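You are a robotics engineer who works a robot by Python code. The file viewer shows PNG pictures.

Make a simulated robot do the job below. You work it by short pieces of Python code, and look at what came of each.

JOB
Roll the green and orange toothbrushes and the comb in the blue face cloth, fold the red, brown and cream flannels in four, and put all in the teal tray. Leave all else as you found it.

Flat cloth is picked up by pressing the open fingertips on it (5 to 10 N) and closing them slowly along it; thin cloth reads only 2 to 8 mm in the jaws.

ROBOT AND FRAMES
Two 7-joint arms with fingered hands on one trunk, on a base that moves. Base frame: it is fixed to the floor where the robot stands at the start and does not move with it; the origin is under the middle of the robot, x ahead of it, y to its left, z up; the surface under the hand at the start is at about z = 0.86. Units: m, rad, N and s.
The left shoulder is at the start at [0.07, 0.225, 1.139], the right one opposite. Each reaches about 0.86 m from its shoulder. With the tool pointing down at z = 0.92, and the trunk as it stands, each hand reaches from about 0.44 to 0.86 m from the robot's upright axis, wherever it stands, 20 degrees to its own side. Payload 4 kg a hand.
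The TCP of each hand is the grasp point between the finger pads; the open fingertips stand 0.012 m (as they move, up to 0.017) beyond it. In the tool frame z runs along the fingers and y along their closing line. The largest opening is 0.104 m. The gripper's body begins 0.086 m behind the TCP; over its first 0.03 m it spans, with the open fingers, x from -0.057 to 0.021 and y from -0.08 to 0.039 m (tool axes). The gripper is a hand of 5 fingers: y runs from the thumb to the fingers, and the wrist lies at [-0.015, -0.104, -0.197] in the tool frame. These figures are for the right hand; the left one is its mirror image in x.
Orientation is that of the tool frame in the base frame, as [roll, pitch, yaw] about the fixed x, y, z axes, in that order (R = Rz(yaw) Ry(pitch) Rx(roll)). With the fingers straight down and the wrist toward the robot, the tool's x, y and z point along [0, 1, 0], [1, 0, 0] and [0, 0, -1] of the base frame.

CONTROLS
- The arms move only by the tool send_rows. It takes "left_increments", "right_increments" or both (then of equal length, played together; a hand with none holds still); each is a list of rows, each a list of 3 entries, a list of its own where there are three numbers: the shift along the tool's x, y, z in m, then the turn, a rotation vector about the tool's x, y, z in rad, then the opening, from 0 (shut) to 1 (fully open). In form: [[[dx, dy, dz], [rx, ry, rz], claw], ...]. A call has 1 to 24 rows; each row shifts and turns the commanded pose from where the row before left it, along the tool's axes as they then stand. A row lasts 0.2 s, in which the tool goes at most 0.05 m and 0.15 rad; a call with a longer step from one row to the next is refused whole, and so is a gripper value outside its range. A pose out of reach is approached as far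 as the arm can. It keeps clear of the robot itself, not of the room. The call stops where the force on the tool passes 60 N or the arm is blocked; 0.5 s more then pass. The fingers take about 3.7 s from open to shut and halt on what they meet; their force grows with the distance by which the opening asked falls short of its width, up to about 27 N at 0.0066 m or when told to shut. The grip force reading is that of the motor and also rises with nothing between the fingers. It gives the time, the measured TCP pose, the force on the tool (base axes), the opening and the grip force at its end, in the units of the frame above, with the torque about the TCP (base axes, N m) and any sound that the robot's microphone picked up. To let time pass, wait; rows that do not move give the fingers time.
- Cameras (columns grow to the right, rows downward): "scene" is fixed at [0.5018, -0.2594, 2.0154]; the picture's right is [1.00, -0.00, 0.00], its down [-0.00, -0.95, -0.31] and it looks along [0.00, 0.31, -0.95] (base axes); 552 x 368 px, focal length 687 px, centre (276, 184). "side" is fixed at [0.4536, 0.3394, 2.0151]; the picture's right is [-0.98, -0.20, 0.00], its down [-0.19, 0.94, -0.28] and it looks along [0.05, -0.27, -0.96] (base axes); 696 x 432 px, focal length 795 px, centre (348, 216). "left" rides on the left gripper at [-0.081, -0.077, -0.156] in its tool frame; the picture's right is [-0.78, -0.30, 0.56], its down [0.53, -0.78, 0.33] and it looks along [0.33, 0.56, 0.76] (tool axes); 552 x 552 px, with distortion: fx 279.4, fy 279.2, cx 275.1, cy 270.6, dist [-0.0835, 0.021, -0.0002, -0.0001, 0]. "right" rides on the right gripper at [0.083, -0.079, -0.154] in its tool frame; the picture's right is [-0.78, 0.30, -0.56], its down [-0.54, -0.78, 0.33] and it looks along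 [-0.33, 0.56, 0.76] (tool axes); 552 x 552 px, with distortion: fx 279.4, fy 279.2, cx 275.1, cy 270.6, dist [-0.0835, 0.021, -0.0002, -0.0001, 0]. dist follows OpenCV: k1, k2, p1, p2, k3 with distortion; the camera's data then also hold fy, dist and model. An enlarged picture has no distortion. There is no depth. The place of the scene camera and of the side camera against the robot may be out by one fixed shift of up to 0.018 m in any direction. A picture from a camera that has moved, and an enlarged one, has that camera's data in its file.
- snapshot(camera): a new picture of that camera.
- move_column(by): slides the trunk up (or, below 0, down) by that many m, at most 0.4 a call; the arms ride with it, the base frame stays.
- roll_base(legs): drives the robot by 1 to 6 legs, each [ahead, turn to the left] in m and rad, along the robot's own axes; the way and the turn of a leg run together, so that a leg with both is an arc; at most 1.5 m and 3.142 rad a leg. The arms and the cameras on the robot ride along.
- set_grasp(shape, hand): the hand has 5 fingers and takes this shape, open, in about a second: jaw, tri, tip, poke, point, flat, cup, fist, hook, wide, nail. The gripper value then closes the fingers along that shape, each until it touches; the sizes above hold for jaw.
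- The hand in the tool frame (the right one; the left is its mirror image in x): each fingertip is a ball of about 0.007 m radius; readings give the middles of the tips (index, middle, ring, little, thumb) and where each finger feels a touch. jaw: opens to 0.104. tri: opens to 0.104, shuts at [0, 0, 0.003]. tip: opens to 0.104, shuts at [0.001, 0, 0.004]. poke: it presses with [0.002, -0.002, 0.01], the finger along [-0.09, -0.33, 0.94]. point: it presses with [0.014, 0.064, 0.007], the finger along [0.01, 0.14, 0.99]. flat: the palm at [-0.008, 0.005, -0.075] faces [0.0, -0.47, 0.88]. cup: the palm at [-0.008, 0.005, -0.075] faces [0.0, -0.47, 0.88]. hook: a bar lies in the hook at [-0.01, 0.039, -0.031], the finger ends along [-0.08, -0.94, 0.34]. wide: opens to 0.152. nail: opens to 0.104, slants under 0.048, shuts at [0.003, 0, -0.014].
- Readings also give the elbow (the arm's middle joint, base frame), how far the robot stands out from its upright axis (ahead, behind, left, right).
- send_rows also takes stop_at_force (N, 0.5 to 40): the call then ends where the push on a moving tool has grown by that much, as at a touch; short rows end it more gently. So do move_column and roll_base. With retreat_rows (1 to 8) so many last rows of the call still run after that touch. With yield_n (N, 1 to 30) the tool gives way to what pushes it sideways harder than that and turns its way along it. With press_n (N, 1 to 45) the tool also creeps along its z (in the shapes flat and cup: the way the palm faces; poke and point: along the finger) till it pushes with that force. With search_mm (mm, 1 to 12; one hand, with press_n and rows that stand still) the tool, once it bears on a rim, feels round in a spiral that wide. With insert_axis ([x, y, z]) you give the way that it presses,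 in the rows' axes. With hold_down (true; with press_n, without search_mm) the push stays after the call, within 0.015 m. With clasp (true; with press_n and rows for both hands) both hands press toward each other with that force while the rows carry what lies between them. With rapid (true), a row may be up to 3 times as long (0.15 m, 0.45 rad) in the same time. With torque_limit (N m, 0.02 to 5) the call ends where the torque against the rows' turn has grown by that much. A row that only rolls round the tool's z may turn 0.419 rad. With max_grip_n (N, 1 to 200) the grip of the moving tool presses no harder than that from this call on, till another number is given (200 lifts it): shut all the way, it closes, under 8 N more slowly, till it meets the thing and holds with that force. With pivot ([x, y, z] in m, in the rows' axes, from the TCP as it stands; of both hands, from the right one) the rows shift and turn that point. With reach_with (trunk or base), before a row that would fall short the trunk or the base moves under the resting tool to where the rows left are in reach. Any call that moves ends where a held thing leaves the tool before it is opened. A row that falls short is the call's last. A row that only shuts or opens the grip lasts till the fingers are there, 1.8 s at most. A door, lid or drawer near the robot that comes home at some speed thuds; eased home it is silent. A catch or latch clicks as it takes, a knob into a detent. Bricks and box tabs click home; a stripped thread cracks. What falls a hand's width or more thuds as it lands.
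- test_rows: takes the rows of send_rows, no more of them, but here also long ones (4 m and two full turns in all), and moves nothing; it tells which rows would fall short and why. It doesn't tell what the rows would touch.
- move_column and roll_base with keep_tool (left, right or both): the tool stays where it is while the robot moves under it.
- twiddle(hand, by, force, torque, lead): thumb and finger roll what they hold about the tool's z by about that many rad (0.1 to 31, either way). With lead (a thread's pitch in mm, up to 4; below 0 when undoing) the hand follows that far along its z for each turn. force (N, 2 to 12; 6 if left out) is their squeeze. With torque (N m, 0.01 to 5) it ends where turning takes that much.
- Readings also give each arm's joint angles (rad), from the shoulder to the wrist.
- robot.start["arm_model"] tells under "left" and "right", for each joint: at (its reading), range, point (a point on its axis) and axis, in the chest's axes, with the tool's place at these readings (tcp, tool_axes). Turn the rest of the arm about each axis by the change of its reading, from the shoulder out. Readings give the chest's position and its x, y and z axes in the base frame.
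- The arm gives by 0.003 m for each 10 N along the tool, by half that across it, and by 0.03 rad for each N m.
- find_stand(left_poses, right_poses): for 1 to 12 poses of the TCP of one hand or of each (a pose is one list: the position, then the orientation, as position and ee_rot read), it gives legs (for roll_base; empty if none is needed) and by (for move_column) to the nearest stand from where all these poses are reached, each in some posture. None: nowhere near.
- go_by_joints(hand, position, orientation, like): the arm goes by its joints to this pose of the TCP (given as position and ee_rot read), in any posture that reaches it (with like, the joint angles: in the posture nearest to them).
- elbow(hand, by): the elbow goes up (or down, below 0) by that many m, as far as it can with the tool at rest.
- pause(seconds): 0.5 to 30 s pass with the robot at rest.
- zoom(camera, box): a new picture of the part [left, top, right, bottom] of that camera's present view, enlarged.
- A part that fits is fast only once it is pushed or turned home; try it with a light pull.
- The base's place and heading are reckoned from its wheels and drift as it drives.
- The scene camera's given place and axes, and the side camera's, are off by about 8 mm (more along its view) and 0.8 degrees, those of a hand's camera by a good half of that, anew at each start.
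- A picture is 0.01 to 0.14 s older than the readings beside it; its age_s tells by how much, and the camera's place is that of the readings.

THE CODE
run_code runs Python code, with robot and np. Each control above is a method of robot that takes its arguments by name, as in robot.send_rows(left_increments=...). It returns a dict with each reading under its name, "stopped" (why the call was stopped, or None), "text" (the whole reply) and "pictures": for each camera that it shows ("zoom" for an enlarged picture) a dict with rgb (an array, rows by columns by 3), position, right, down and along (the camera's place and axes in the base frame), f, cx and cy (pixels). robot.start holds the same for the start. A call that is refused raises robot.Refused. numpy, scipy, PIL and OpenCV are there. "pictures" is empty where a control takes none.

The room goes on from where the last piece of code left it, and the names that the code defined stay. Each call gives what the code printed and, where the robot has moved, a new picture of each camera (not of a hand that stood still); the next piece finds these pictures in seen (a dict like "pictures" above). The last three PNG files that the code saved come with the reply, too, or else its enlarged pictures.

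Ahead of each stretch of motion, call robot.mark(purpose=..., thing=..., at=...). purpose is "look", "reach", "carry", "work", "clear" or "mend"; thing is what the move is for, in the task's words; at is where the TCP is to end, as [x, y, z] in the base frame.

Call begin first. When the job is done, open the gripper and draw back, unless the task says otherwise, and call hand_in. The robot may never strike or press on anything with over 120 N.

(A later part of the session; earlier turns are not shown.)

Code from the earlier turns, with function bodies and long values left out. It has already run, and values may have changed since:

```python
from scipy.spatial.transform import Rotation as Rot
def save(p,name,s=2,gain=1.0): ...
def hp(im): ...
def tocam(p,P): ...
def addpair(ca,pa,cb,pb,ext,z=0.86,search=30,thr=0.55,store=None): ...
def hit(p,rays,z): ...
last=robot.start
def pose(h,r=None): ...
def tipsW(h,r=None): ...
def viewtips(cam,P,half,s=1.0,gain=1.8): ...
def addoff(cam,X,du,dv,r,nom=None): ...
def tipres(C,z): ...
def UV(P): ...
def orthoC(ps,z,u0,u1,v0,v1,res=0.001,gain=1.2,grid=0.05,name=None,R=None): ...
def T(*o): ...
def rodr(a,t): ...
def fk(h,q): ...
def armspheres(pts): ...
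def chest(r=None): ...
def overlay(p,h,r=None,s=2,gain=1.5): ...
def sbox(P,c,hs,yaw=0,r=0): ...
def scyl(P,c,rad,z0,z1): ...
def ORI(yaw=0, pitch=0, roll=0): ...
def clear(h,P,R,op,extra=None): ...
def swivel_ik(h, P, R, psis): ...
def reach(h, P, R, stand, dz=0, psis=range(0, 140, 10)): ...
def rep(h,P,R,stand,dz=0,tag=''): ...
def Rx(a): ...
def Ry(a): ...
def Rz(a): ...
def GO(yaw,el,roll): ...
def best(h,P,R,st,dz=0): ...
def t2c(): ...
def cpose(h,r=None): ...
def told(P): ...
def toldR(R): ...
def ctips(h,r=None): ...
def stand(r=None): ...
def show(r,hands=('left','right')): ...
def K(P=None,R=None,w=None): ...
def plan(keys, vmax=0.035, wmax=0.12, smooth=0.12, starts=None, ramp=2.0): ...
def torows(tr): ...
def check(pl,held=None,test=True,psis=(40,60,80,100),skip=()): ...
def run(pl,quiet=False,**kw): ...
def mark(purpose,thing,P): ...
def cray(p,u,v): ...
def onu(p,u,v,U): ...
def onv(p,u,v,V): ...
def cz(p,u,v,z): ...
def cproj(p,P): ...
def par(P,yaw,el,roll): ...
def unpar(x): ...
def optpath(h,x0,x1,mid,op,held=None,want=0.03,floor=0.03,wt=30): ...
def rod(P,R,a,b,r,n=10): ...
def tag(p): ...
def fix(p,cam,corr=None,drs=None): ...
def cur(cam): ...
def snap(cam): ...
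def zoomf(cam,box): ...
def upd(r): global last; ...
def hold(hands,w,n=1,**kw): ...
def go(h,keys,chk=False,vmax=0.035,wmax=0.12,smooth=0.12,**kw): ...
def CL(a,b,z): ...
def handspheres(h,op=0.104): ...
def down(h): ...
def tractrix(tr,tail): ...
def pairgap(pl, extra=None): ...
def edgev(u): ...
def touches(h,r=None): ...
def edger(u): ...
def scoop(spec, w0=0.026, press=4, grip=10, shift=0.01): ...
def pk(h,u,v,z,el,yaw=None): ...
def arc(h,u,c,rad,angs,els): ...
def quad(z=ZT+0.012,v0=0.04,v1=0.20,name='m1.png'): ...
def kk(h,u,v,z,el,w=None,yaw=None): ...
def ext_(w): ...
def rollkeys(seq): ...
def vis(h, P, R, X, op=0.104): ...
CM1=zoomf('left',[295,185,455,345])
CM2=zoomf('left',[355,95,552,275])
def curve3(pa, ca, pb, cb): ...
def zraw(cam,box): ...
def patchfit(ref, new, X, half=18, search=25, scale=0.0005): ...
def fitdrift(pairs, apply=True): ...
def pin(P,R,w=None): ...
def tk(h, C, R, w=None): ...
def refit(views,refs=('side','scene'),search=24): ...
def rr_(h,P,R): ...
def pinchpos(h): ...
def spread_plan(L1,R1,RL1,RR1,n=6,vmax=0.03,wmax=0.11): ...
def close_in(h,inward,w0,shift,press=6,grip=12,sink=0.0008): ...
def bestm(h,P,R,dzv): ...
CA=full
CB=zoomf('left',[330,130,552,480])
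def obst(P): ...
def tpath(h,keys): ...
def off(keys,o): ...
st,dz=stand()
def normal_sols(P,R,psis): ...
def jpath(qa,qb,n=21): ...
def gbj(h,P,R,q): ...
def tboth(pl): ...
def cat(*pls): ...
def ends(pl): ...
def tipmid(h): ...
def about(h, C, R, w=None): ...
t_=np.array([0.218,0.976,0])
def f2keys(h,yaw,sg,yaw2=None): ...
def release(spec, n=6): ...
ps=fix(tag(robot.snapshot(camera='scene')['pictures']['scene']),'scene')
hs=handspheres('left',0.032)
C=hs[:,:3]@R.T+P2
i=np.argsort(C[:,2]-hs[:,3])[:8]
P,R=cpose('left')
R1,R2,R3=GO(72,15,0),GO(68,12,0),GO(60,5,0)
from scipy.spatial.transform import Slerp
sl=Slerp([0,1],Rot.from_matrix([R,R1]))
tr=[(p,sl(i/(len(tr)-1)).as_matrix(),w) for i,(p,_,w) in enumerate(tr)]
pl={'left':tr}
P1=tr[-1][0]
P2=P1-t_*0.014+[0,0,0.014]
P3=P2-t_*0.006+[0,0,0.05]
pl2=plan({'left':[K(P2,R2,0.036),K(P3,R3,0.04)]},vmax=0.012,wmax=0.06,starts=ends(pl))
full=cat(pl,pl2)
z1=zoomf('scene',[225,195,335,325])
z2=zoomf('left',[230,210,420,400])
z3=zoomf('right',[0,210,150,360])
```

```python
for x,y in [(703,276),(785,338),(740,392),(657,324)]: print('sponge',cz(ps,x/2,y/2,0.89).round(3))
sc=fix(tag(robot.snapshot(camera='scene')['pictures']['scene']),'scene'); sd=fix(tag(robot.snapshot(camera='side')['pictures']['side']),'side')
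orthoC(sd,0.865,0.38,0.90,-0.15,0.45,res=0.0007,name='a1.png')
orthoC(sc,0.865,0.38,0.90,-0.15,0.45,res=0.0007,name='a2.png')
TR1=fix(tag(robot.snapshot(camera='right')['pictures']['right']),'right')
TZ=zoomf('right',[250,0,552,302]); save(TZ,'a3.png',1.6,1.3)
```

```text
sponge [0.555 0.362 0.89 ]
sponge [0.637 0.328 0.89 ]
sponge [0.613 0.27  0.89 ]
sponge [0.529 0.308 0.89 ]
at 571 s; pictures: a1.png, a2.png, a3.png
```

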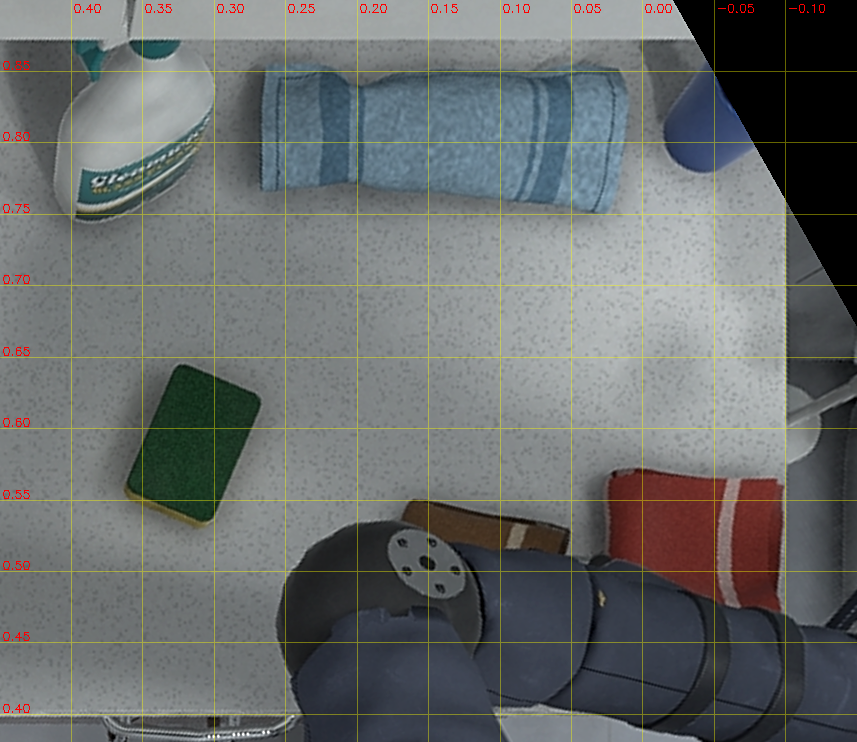

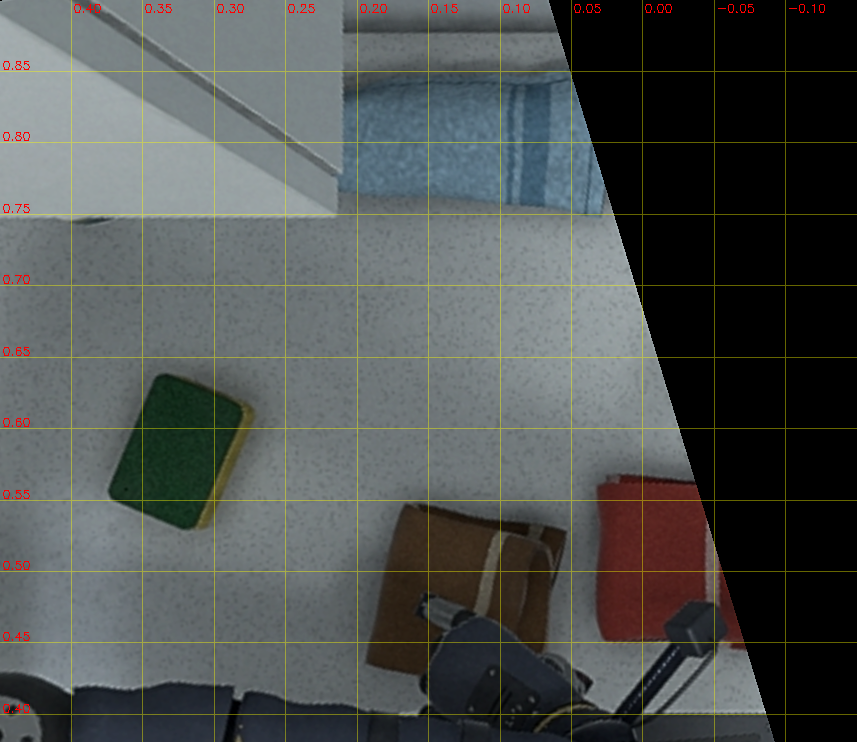

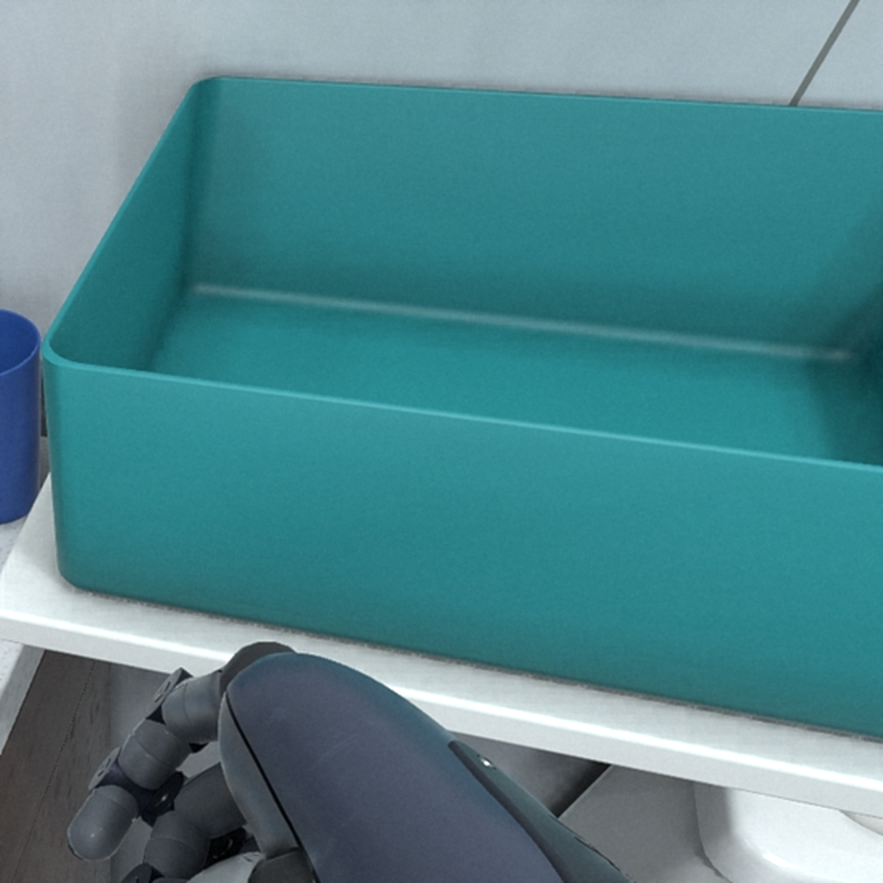

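```python
keys=[K((0.49,0.20,1.03),GO(48,0,0),0.04),K((0.46,0.47,1.09),GO(65,0,0),0.04),K((0.31,0.645,1.085),GO(98,0,0),0.04)]
print(tpath('left',keys))
print(tpath('left',keys+[K((0.297,0.661,0.998),GO(98,3,0),0.04),K((0.29,0.70,1.15),GO(98,0,0)),K((0.35,0.62,1.27),GO(70,-15,0)),K((0.50,0.42,1.25),GO(25,-20,0)),K((0.55,0.22,1.21),GO(0,-20,0))]))
pl=plan({'left':keys},vmax=0.04,wmax=0.12,smooth=0.3); check(pl)
for nm,p in (('CM1',CM1),('CM2',CM2),('CA',CA),('CB',CB)): print(nm,p['position'],p['rgb'].shape)
```

```text
(14, 'every row is in reach')
(24, 'every row is in reach')
left 19 rows; hand {} low 0.0905 arm {} joint margin 0.04
  test: every row is in reach
left fingertips at the last pose, as now bent (base frame): [[0.497, 0.546, 1.1], [0.481, 0.517, 1.133], [0.465, 0.517, 1.141], [0.454, 0.518, 1.147], [0.488, 0.492, 1.101]]
CM1 [0.4214 0.3874 1.376 ] (552, 552, 3)
CM2 [0.3312 0.4438 1.3283] (552, 552, 3)
CA [0.5922 0.4305 1.2793] (552, 552, 3)
CB [0.5422 0.5457 1.2163] (552, 552, 3)
at 571 s; pictures: scene, side
```

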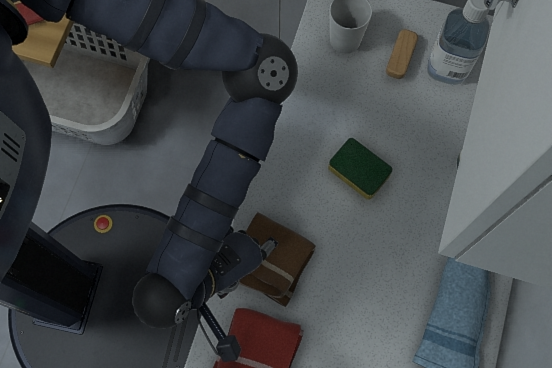

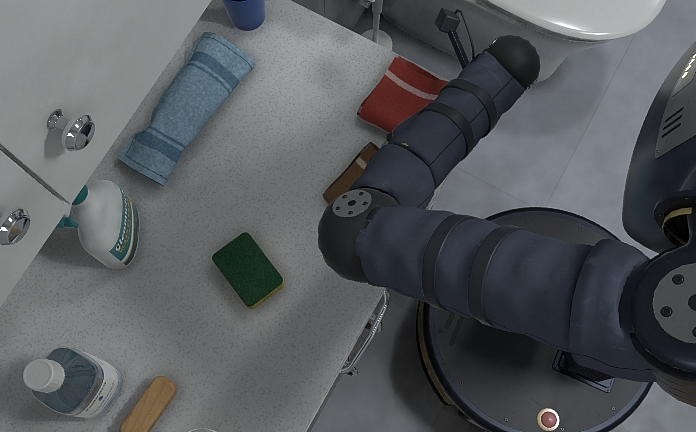

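```python
keys=[K((0.49,0.20,1.03),GO(48,0,0),0.04),K((0.46,0.47,1.09),GO(65,0,0),0.04),K((0.305,0.648,1.07),GO(98,0,0),0.04)]
pl=plan({'left':keys},vmax=0.04,wmax=0.12,smooth=0.3)
mark('reach','cream flannel',(0.297,0.661,0.998))
r=run(pl)
C1=fix(tag(robot.snapshot(camera='left')['pictures']['left']),'left'); save(C1,'a1.png',1.6,1.4)
C1z=zoomf('left',[200,150,480,430]); save(C1z,'a2.png',1.6,1.4)
print(last['left_joint angles'])
```

```text
t 575.3 stopped: None
 left: P [0.303  0.6478 1.0707] yaw/el/roll 98.2 0.0 -0.3 F [1.3, 0.4, -0.1] w 0.0403 g 0.0 elbow [0.02 0.56 1.39]
[1.562, 1.923, -2.023, 2.08, 0.703, -1.398, 2.018]
at 575 s; pictures: scene, left, side, a1.png, a2.png
```

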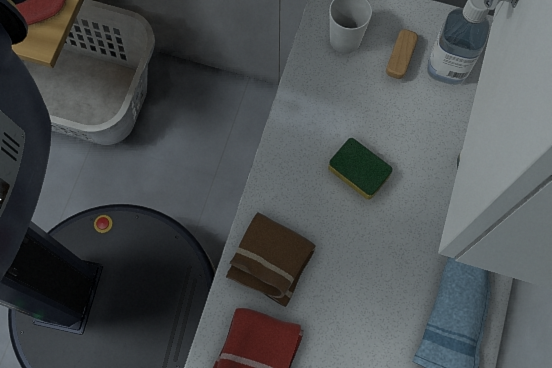

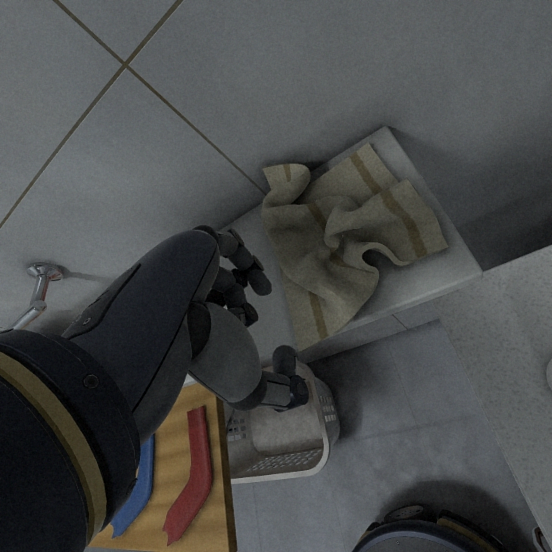

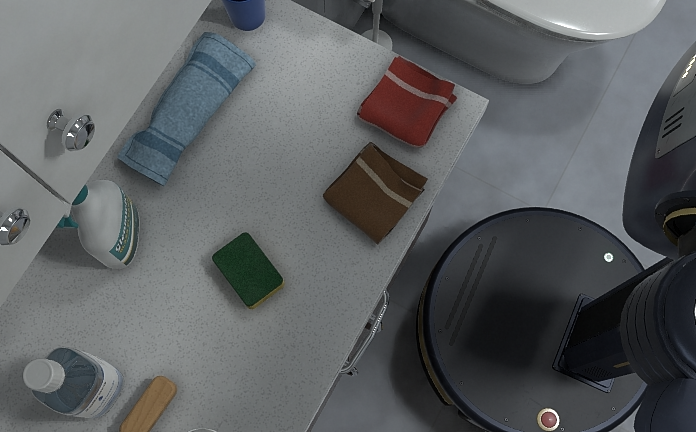

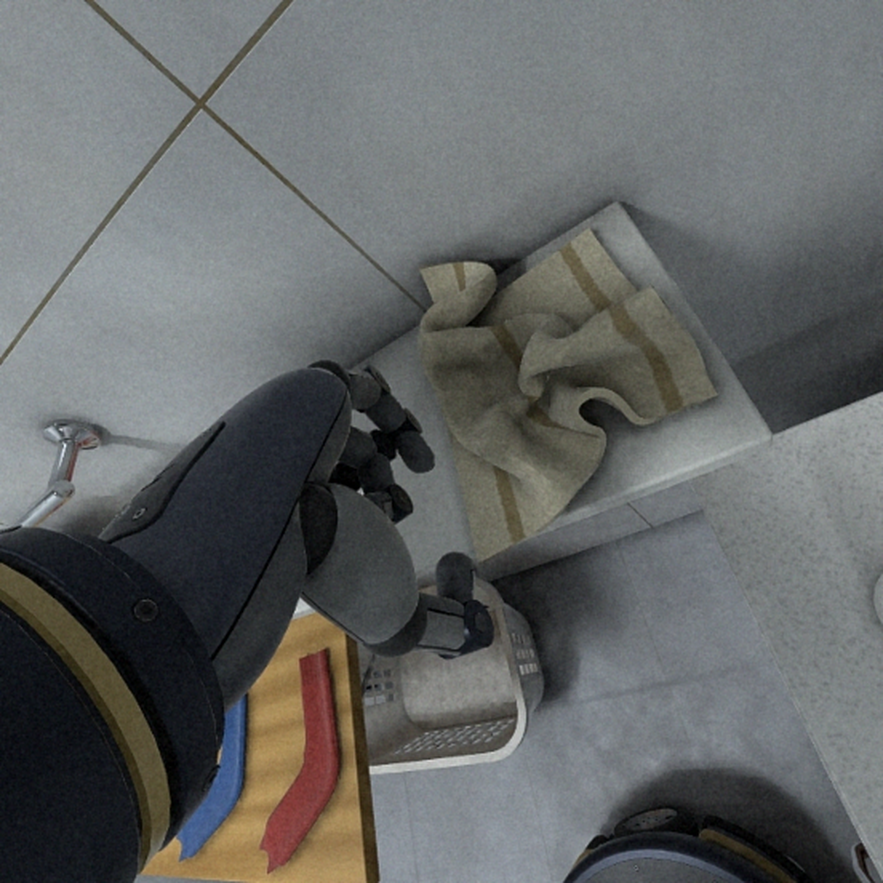

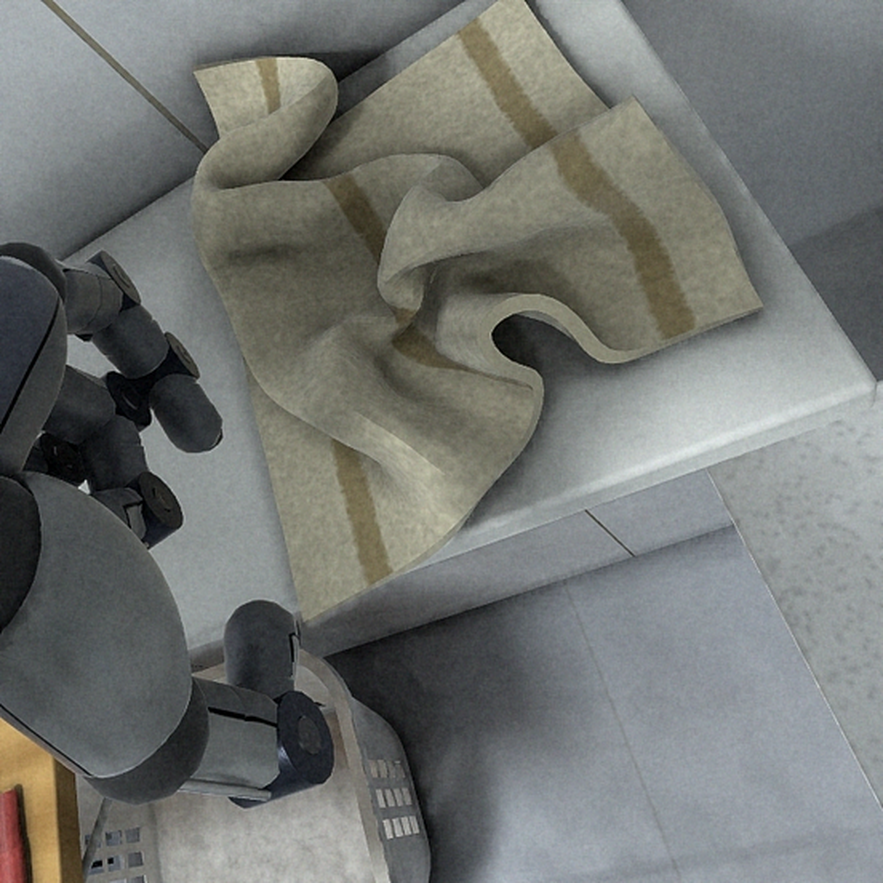

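```python
C2z=zoomf('left',[270,270,370,370]); save(C2z,'a1.png',1.6,1.6)
save(CB,'a2.png',1.6,1.4)
orthoC(C1z,1.004,0.24,0.46,0.60,0.86,res=0.0003,grid=0.02,gain=1.4,name='a3.png')
print(T((C1z,303/1.6,626/1.6),(CM1,618/1.6,793/1.6)))
print(T((C1z,762/1.6,307/1.6),(CM1,783/1.6,200/1.6)))
print(robot.start['arm_model']['left'].keys() if isinstance(robot.start['arm_model']['left'],dict) else robot.start['arm_model']['left'])
```

```text
(array([0.2782, 0.6398, 1.0047]), [0.0006, 0.0006])
(array([0.4278, 0.6792, 1.0048]), [0.0003, 0.0003])
dict_keys(['at', 'range', 'point', 'axis', 'slides', 'tcp', 'tool_axes'])
at 575 s; pictures: a1.png, a2.png, a3.png
```

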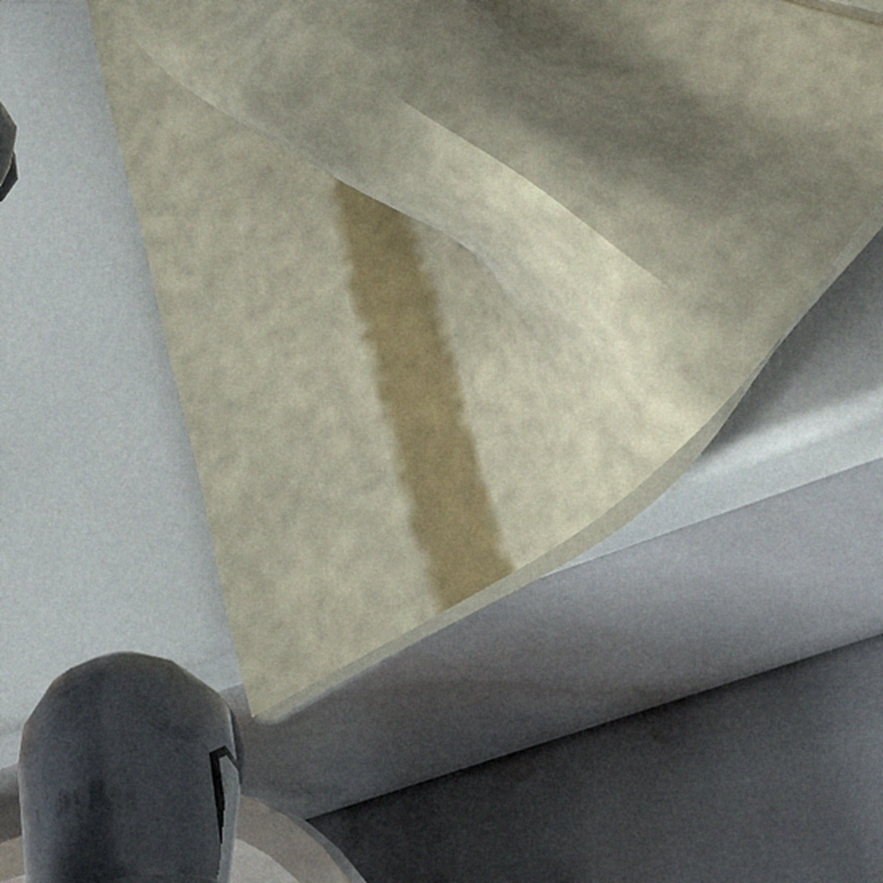

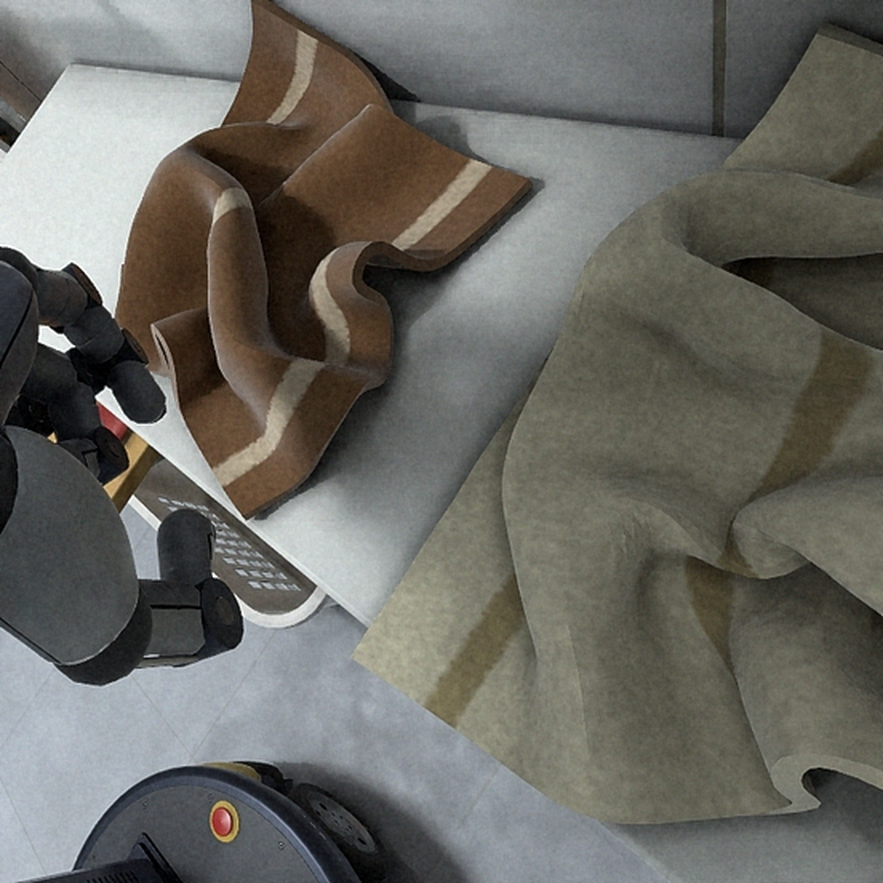

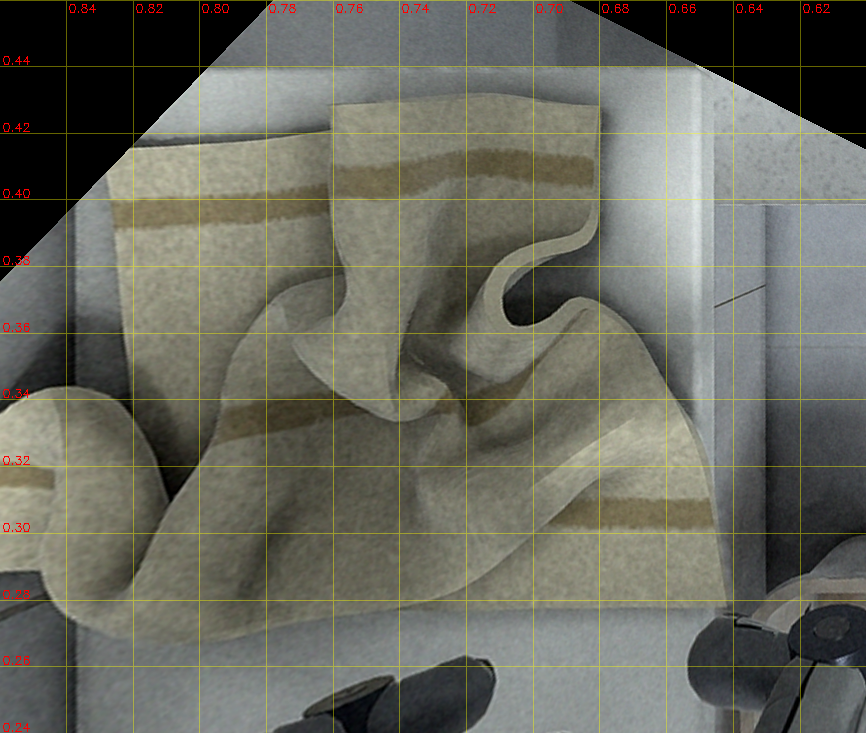

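```python
Rc=GO(96,3.5,0); Pc=np.array([0.2935,0.6605,0.9975])
keys=[K(Pc+[0,-0.006,0.022],Rc,0.04)]
pl=plan({'left':keys},vmax=0.02,wmax=0.08); check(pl)
r=run(pl)
C3z=zoomf('left',[220,230,380,390]); save(C3z,'a1.png',1.6,1.6)
print(ctips('left'))
```

```text
left 5 rows; hand {'lshelf': (0.026, 5)} low 0.1648 arm {} joint margin 0.31
  test: every row is in reach
left fingertips at the last pose, as now bent (base frame): [[0.487, 0.559, 1.035], [0.47, 0.529, 1.066], [0.453, 0.529, 1.074], [0.442, 0.53, 1.08], [0.476, 0.505, 1.033]]
t 576.8 stopped: None
 left: P [0.2941 0.6541 1.0199] yaw/el/roll 95.9 3.7 -0.0 F [0.1, 0.1, 0.0] w 0.0403 g 0.1 elbow [0.04 0.57 1.4 ]
[[0.2927 0.6798 1.0353]
 [0.2862 0.646  1.0668]
 [0.2699 0.6415 1.0743]
 [0.2598 0.6386 1.0805]
 [0.2994 0.6252 1.0331]]
at 577 s; pictures: scene, left, side, a1.png
```

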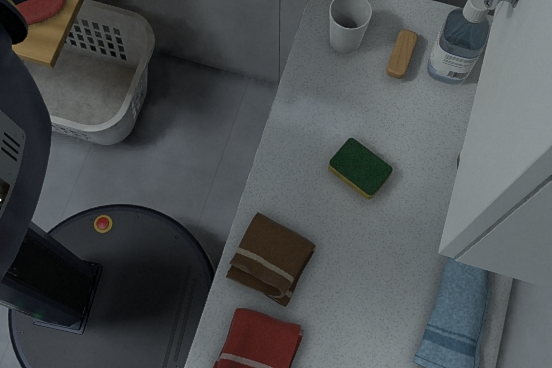

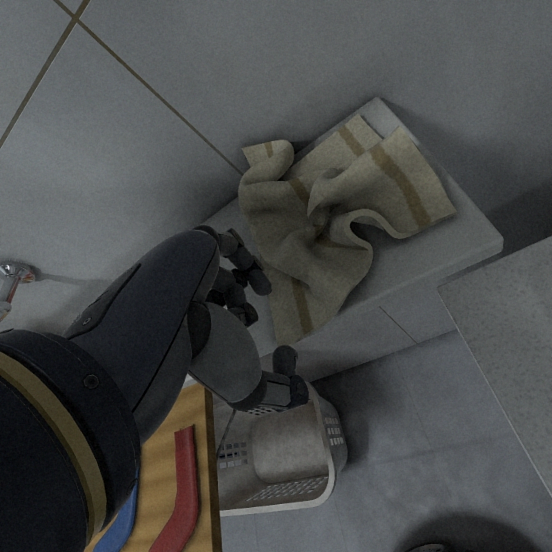

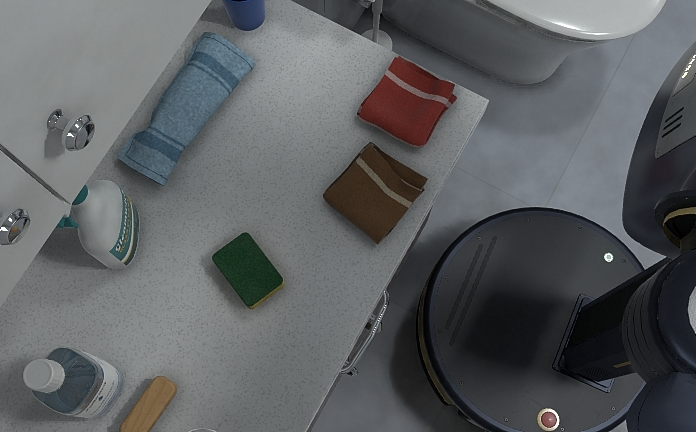

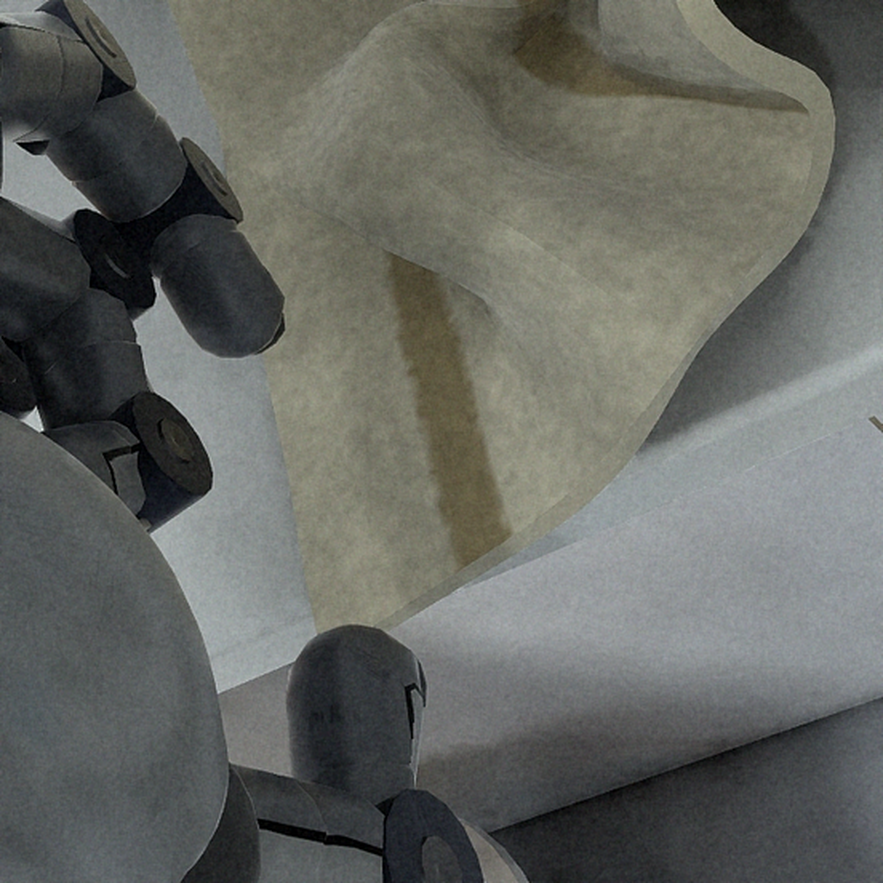

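```python
s=1.6
print(T((C3z,460/s,568/s),(C2z,445/s,608/s),(CM1,650/s,690/s)))
print(cz(C3z,400/s,618/s,1.0045),cz(C3z,310/s,580/s,1.0045),cz(C3z,280/s,440/s,1.0045))
Pc=np.array([0.2945,0.6605,0.9975])
pl=plan({'left':[K(Pc+[0,0,0.008],Rc,0.04),K(Pc-[0,0,0.003],Rc,0.04)]},vmax=0.006)
r=run(pl,stop_at_force=7)
r=hold('left',0.04,4,press_n=6,hold_down=True)
touches('left'); print(ctips('left'))
C4z=zoomf('left',[220,230,380,390]); save(C4z,'a1.png',1.6,1.6)
```

```text
(array([0.3034, 0.6446, 1.0067]), [0.0003, 0.0004, 0.0003])
[0.2915 0.6424 1.0045] [0.2786 0.6528 1.0045] [0.2779 0.6757 1.0045]
t 578.7 stopped: None
 left: P [0.2943 0.6608 0.9947] yaw/el/roll 95.9 3.7 -0.0 F [-1.1, 1.2, 4.0] w 0.0407 g 0.1 elbow [0.07 0.57 1.4 ]
t 579.7 stopped: None
 left: P [0.2946 0.6607 0.994 ] yaw/el/roll 95.9 3.9 -0.0 F [-0.6, 1.5, 6.5] w 0.0407 g 0.0 elbow [0.07 0.57 1.4 ]
[[0.2936 0.6874 1.0094]
 [0.2867 0.6525 1.0409]
 [0.2704 0.648  1.0483]
 [0.2604 0.645  1.0545]
 [0.2999 0.6317 1.0071]]
at 580 s; pictures: scene, left, side, a1.png
```

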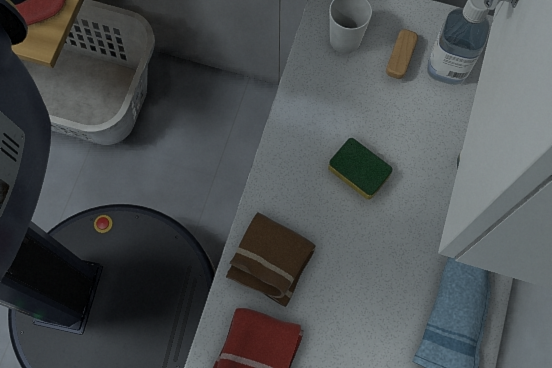

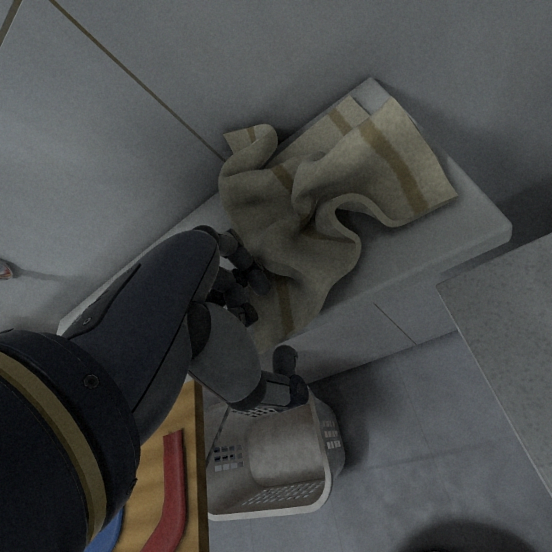

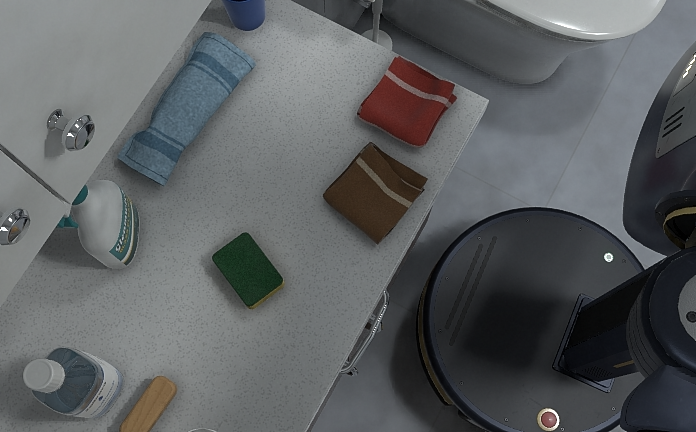

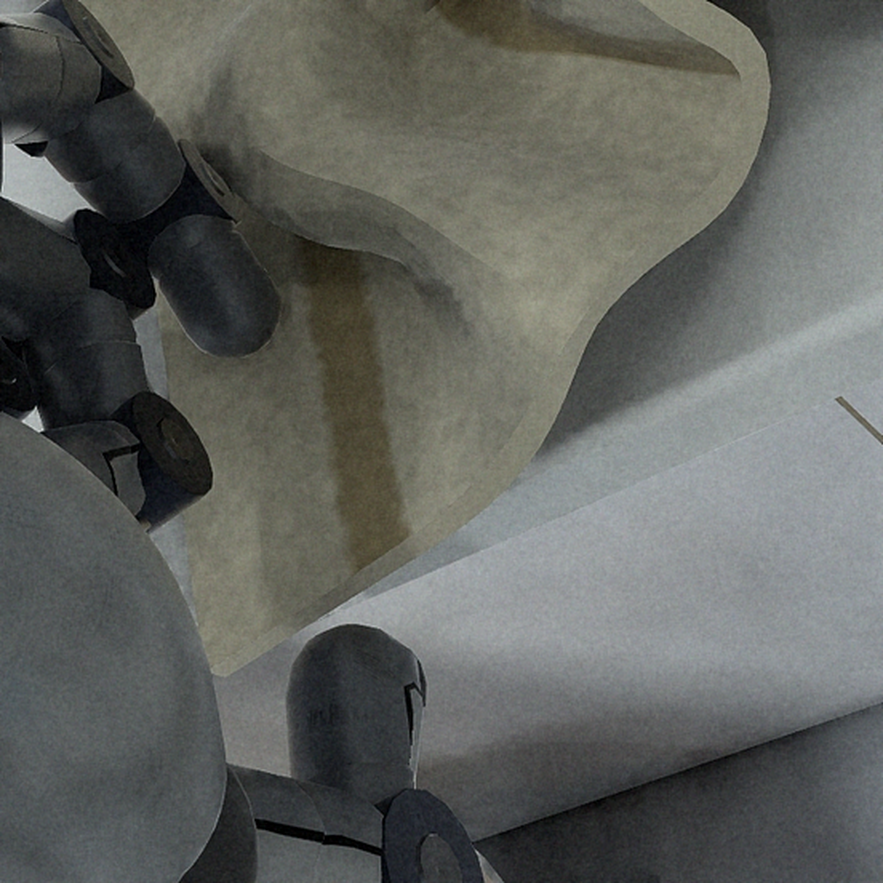

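```python
inw=np.array([np.cos(np.radians(96)),np.sin(np.radians(96)),0])
r=close_in('left',inw,0.04,0.015,press=6,grip=12,sink=0.0)
print(ctips('left'))
C5z=zoomf('left',[220,230,380,390]); save(C5z,'a1.png',1.6,1.8)
```

```text
t 582.3 stopped: None
 left: P [0.293  0.6753 0.9927] yaw/el/roll 95.9 3.8 -0.1 F [-2.0, -2.0, 6.2] w 0.0065 g 11.7 elbow [0.07 0.57 1.4 ]
[[0.2961 0.6811 1.0087]
 [0.2847 0.6675 1.05  ]
 [0.2695 0.6646 1.0573]
 [0.2576 0.6609 1.0616]
 [0.2964 0.6648 1.0076]]
at 582 s; pictures: scene, left, side, a1.png
```

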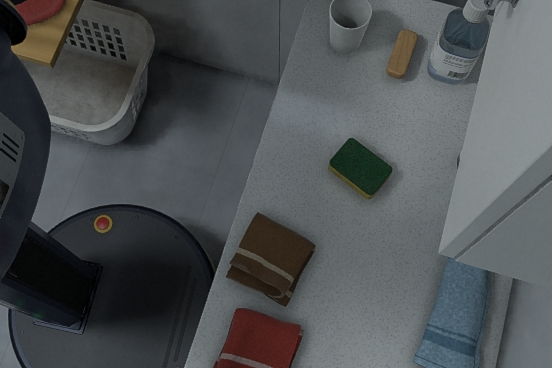

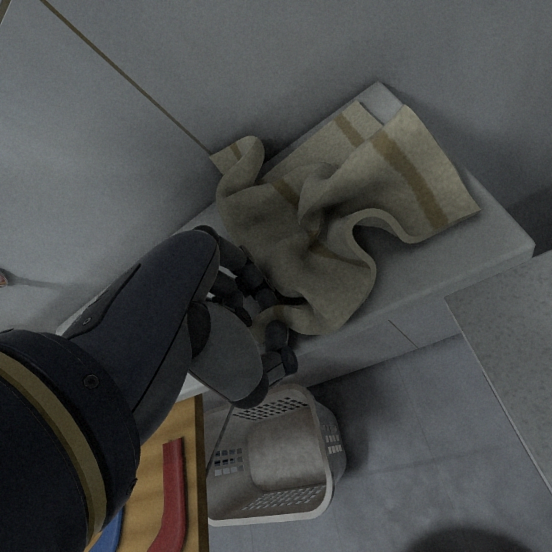

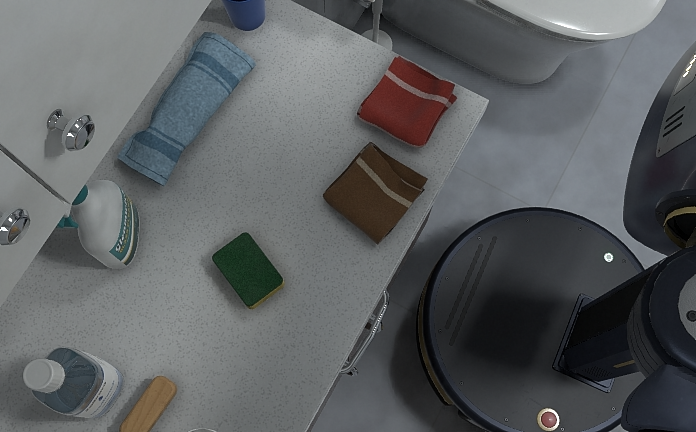

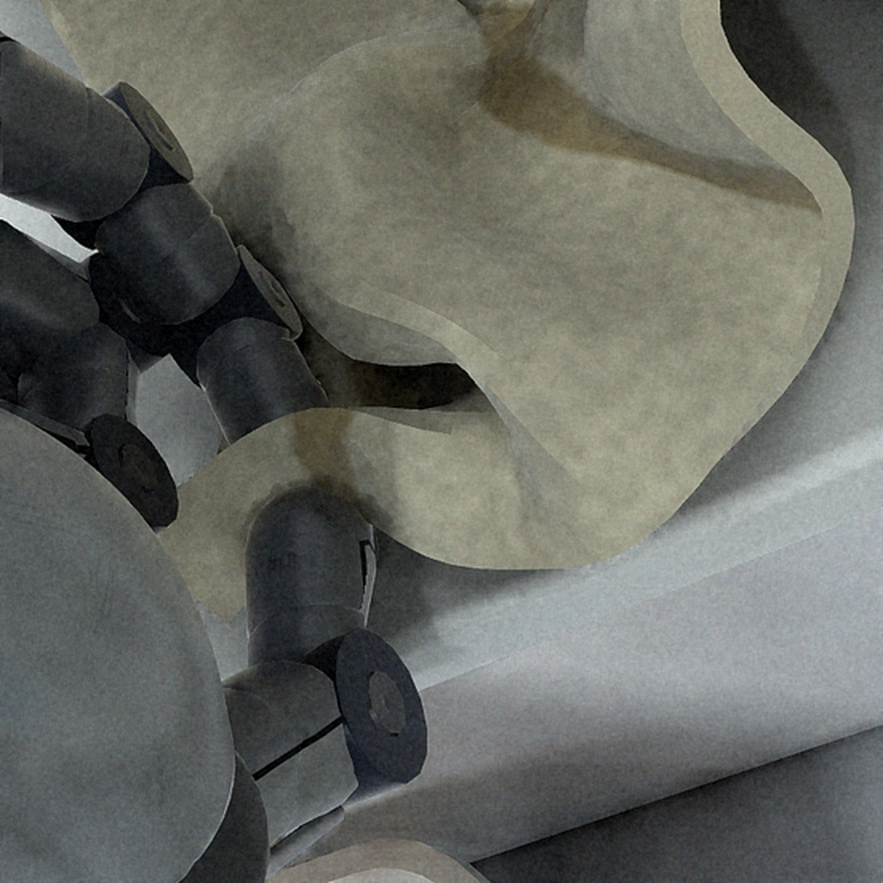

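```python
mark('carry','cream flannel',(0.55,0.21,1.21))
keys=[K((0.295,0.68,1.03),Rc),K((0.305,0.70,1.10),GO(94,0,0))]
pl=plan({'left':keys},vmax=0.016,wmax=0.08,smooth=0.3); check(pl)
r=run(pl)
C6z=zoomf('left',[200,200,420,420]); save(C6z,'a1.png',1.6,1.8)
print(ctips('left'), last['left_joint angles'])
```

```text
left 9 rows; hand {'lshelf': (-0.002, 0)} low 0.1392 arm {} joint margin 0.41
  test: every row is in reach
left fingertips at the last pose, as now bent (base frame): [[0.51, 0.581, 1.114], [0.496, 0.575, 1.156], [0.48, 0.578, 1.163], [0.468, 0.579, 1.168], [0.505, 0.565, 1.114]]
t 584.6 stopped: None
 left: P [0.3057 0.7015 1.0976] yaw/el/roll 94.2 -0.6 0.1 F [-0.3, 0.1, -0.9] w 0.003 g 11.8 elbow [0.01 0.55 1.41]
[[0.3094 0.7074 1.1129]
 [0.297  0.6983 1.1553]
 [0.2817 0.6965 1.1628]
 [0.2697 0.6935 1.1672]
 [0.3087 0.6922 1.1127]] [1.438, 1.95, -1.817, 1.939, 0.812, -1.274, 1.78]
at 585 s; pictures: scene, left, side, a1.png
```

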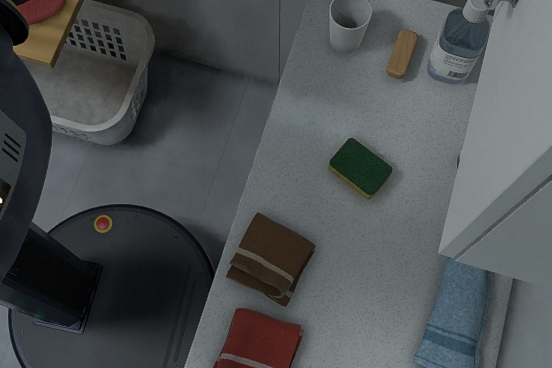

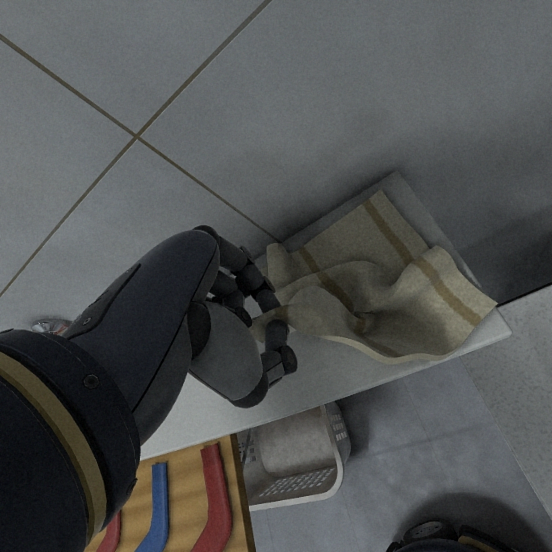

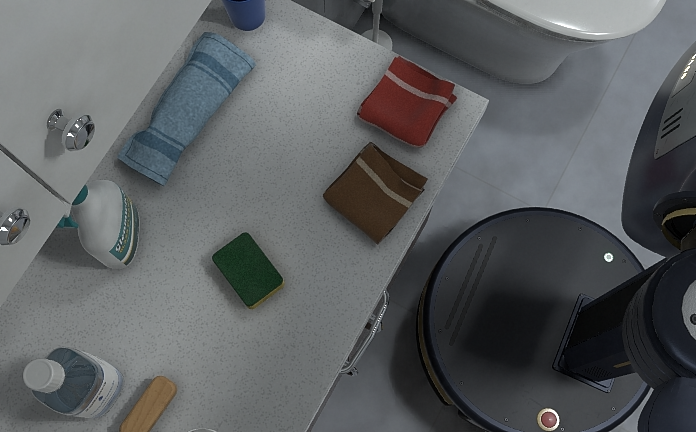

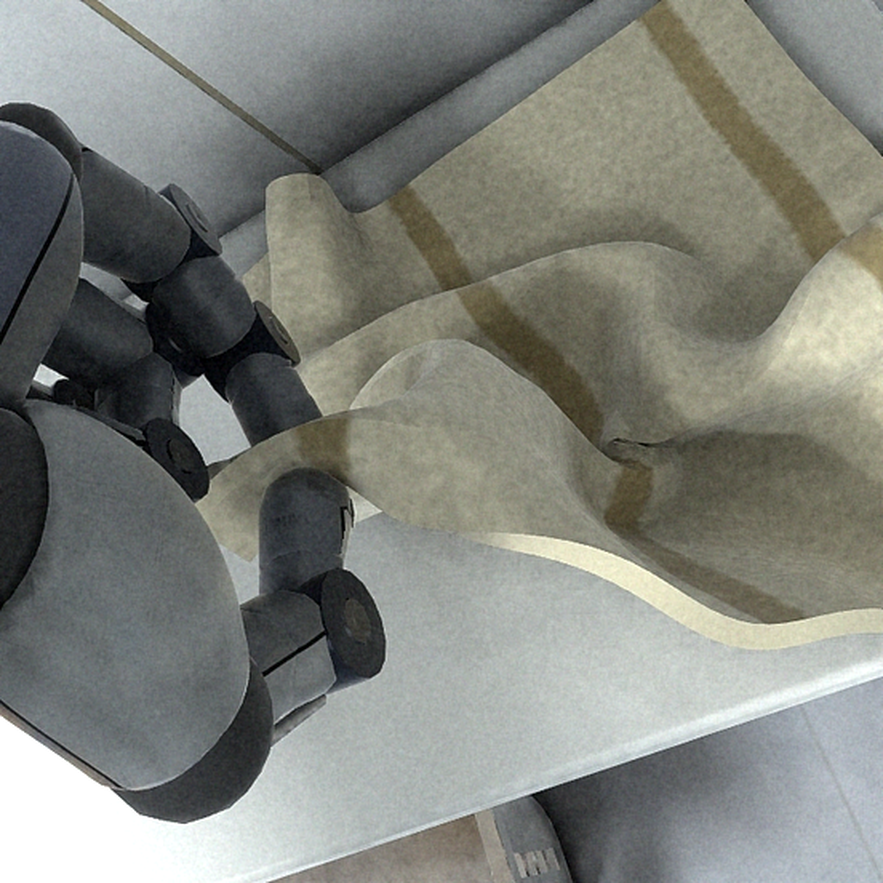

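```python
P,R=cpose('left')
def intool(p,x,y,h='left',yy=-0.002):
    P,R=cpose(h); o,d=cray(p,x/1.6,y/1.6); o=R.T@(o-P); d=R.T@d; return (o+d*(yy-o[1])/d[1]).round(4)
for q in [(215,470),(260,440),(300,425),(340,414),(400,410)]: print('ridge',intool(C6z,*q))
for q in [(250,560),(380,510),(450,533)]: print('edge',intool(C6z,*q,yy=-0.008))
print(np.array(last['left_fingertips'])[[0,4]])
C7z=zoomf('left',[240,280,320,360]); save(C7z,'a1.png',1.6,2.0)
for keys in ([K((0.32,0.70,1.22),GO(88,-5,0)),K((0.33,0.67,1.30),GO(78,-15,0)),K((0.41,0.50,1.29),GO(45,-22,0)),K((0.51,0.32,1.24),GO(12,-20,0)),K((0.57,0.22,1.21),GO(0,-15,0))],
             [K((0.32,0.70,1.20),GO(88,-5,0)),K((0.35,0.66,1.28),GO(74,-20,0)),K((0.45,0.48,1.28),GO(40,-25,0)),K((0.53,0.32,1.23),GO(12,-20,0)),K((0.57,0.22,1.21),GO(0,-15,0))]):
    print(tpath('left',keys+[K((0.62,0.225,1.10),GO(0,0,0)),K((0.745,0.225,0.97),GO(0,0,0)),K((0.635,0.225,0.89),GO(0,10,0))]))
```

```text
ridge [ 0.0033 -0.002  -0.0291]
ridge [-0.0067 -0.002  -0.0296]
ridge [-0.013  -0.002  -0.0269]
ridge [-0.0185 -0.002  -0.0231]
ridge [-0.0247 -0.002  -0.0134]
edge [ 0.0166 -0.008  -0.0049]
edge [-0.0069 -0.008   0.0046]
edge [-0.0074 -0.008   0.0322]
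[[-0.0041  0.0055 -0.0154]
 [-0.0023 -0.0096 -0.015 ]]
(24, 'every row is in reach')
(24, 'every row is in reach')
at 585 s; pictures: scene, side, a1.png
```

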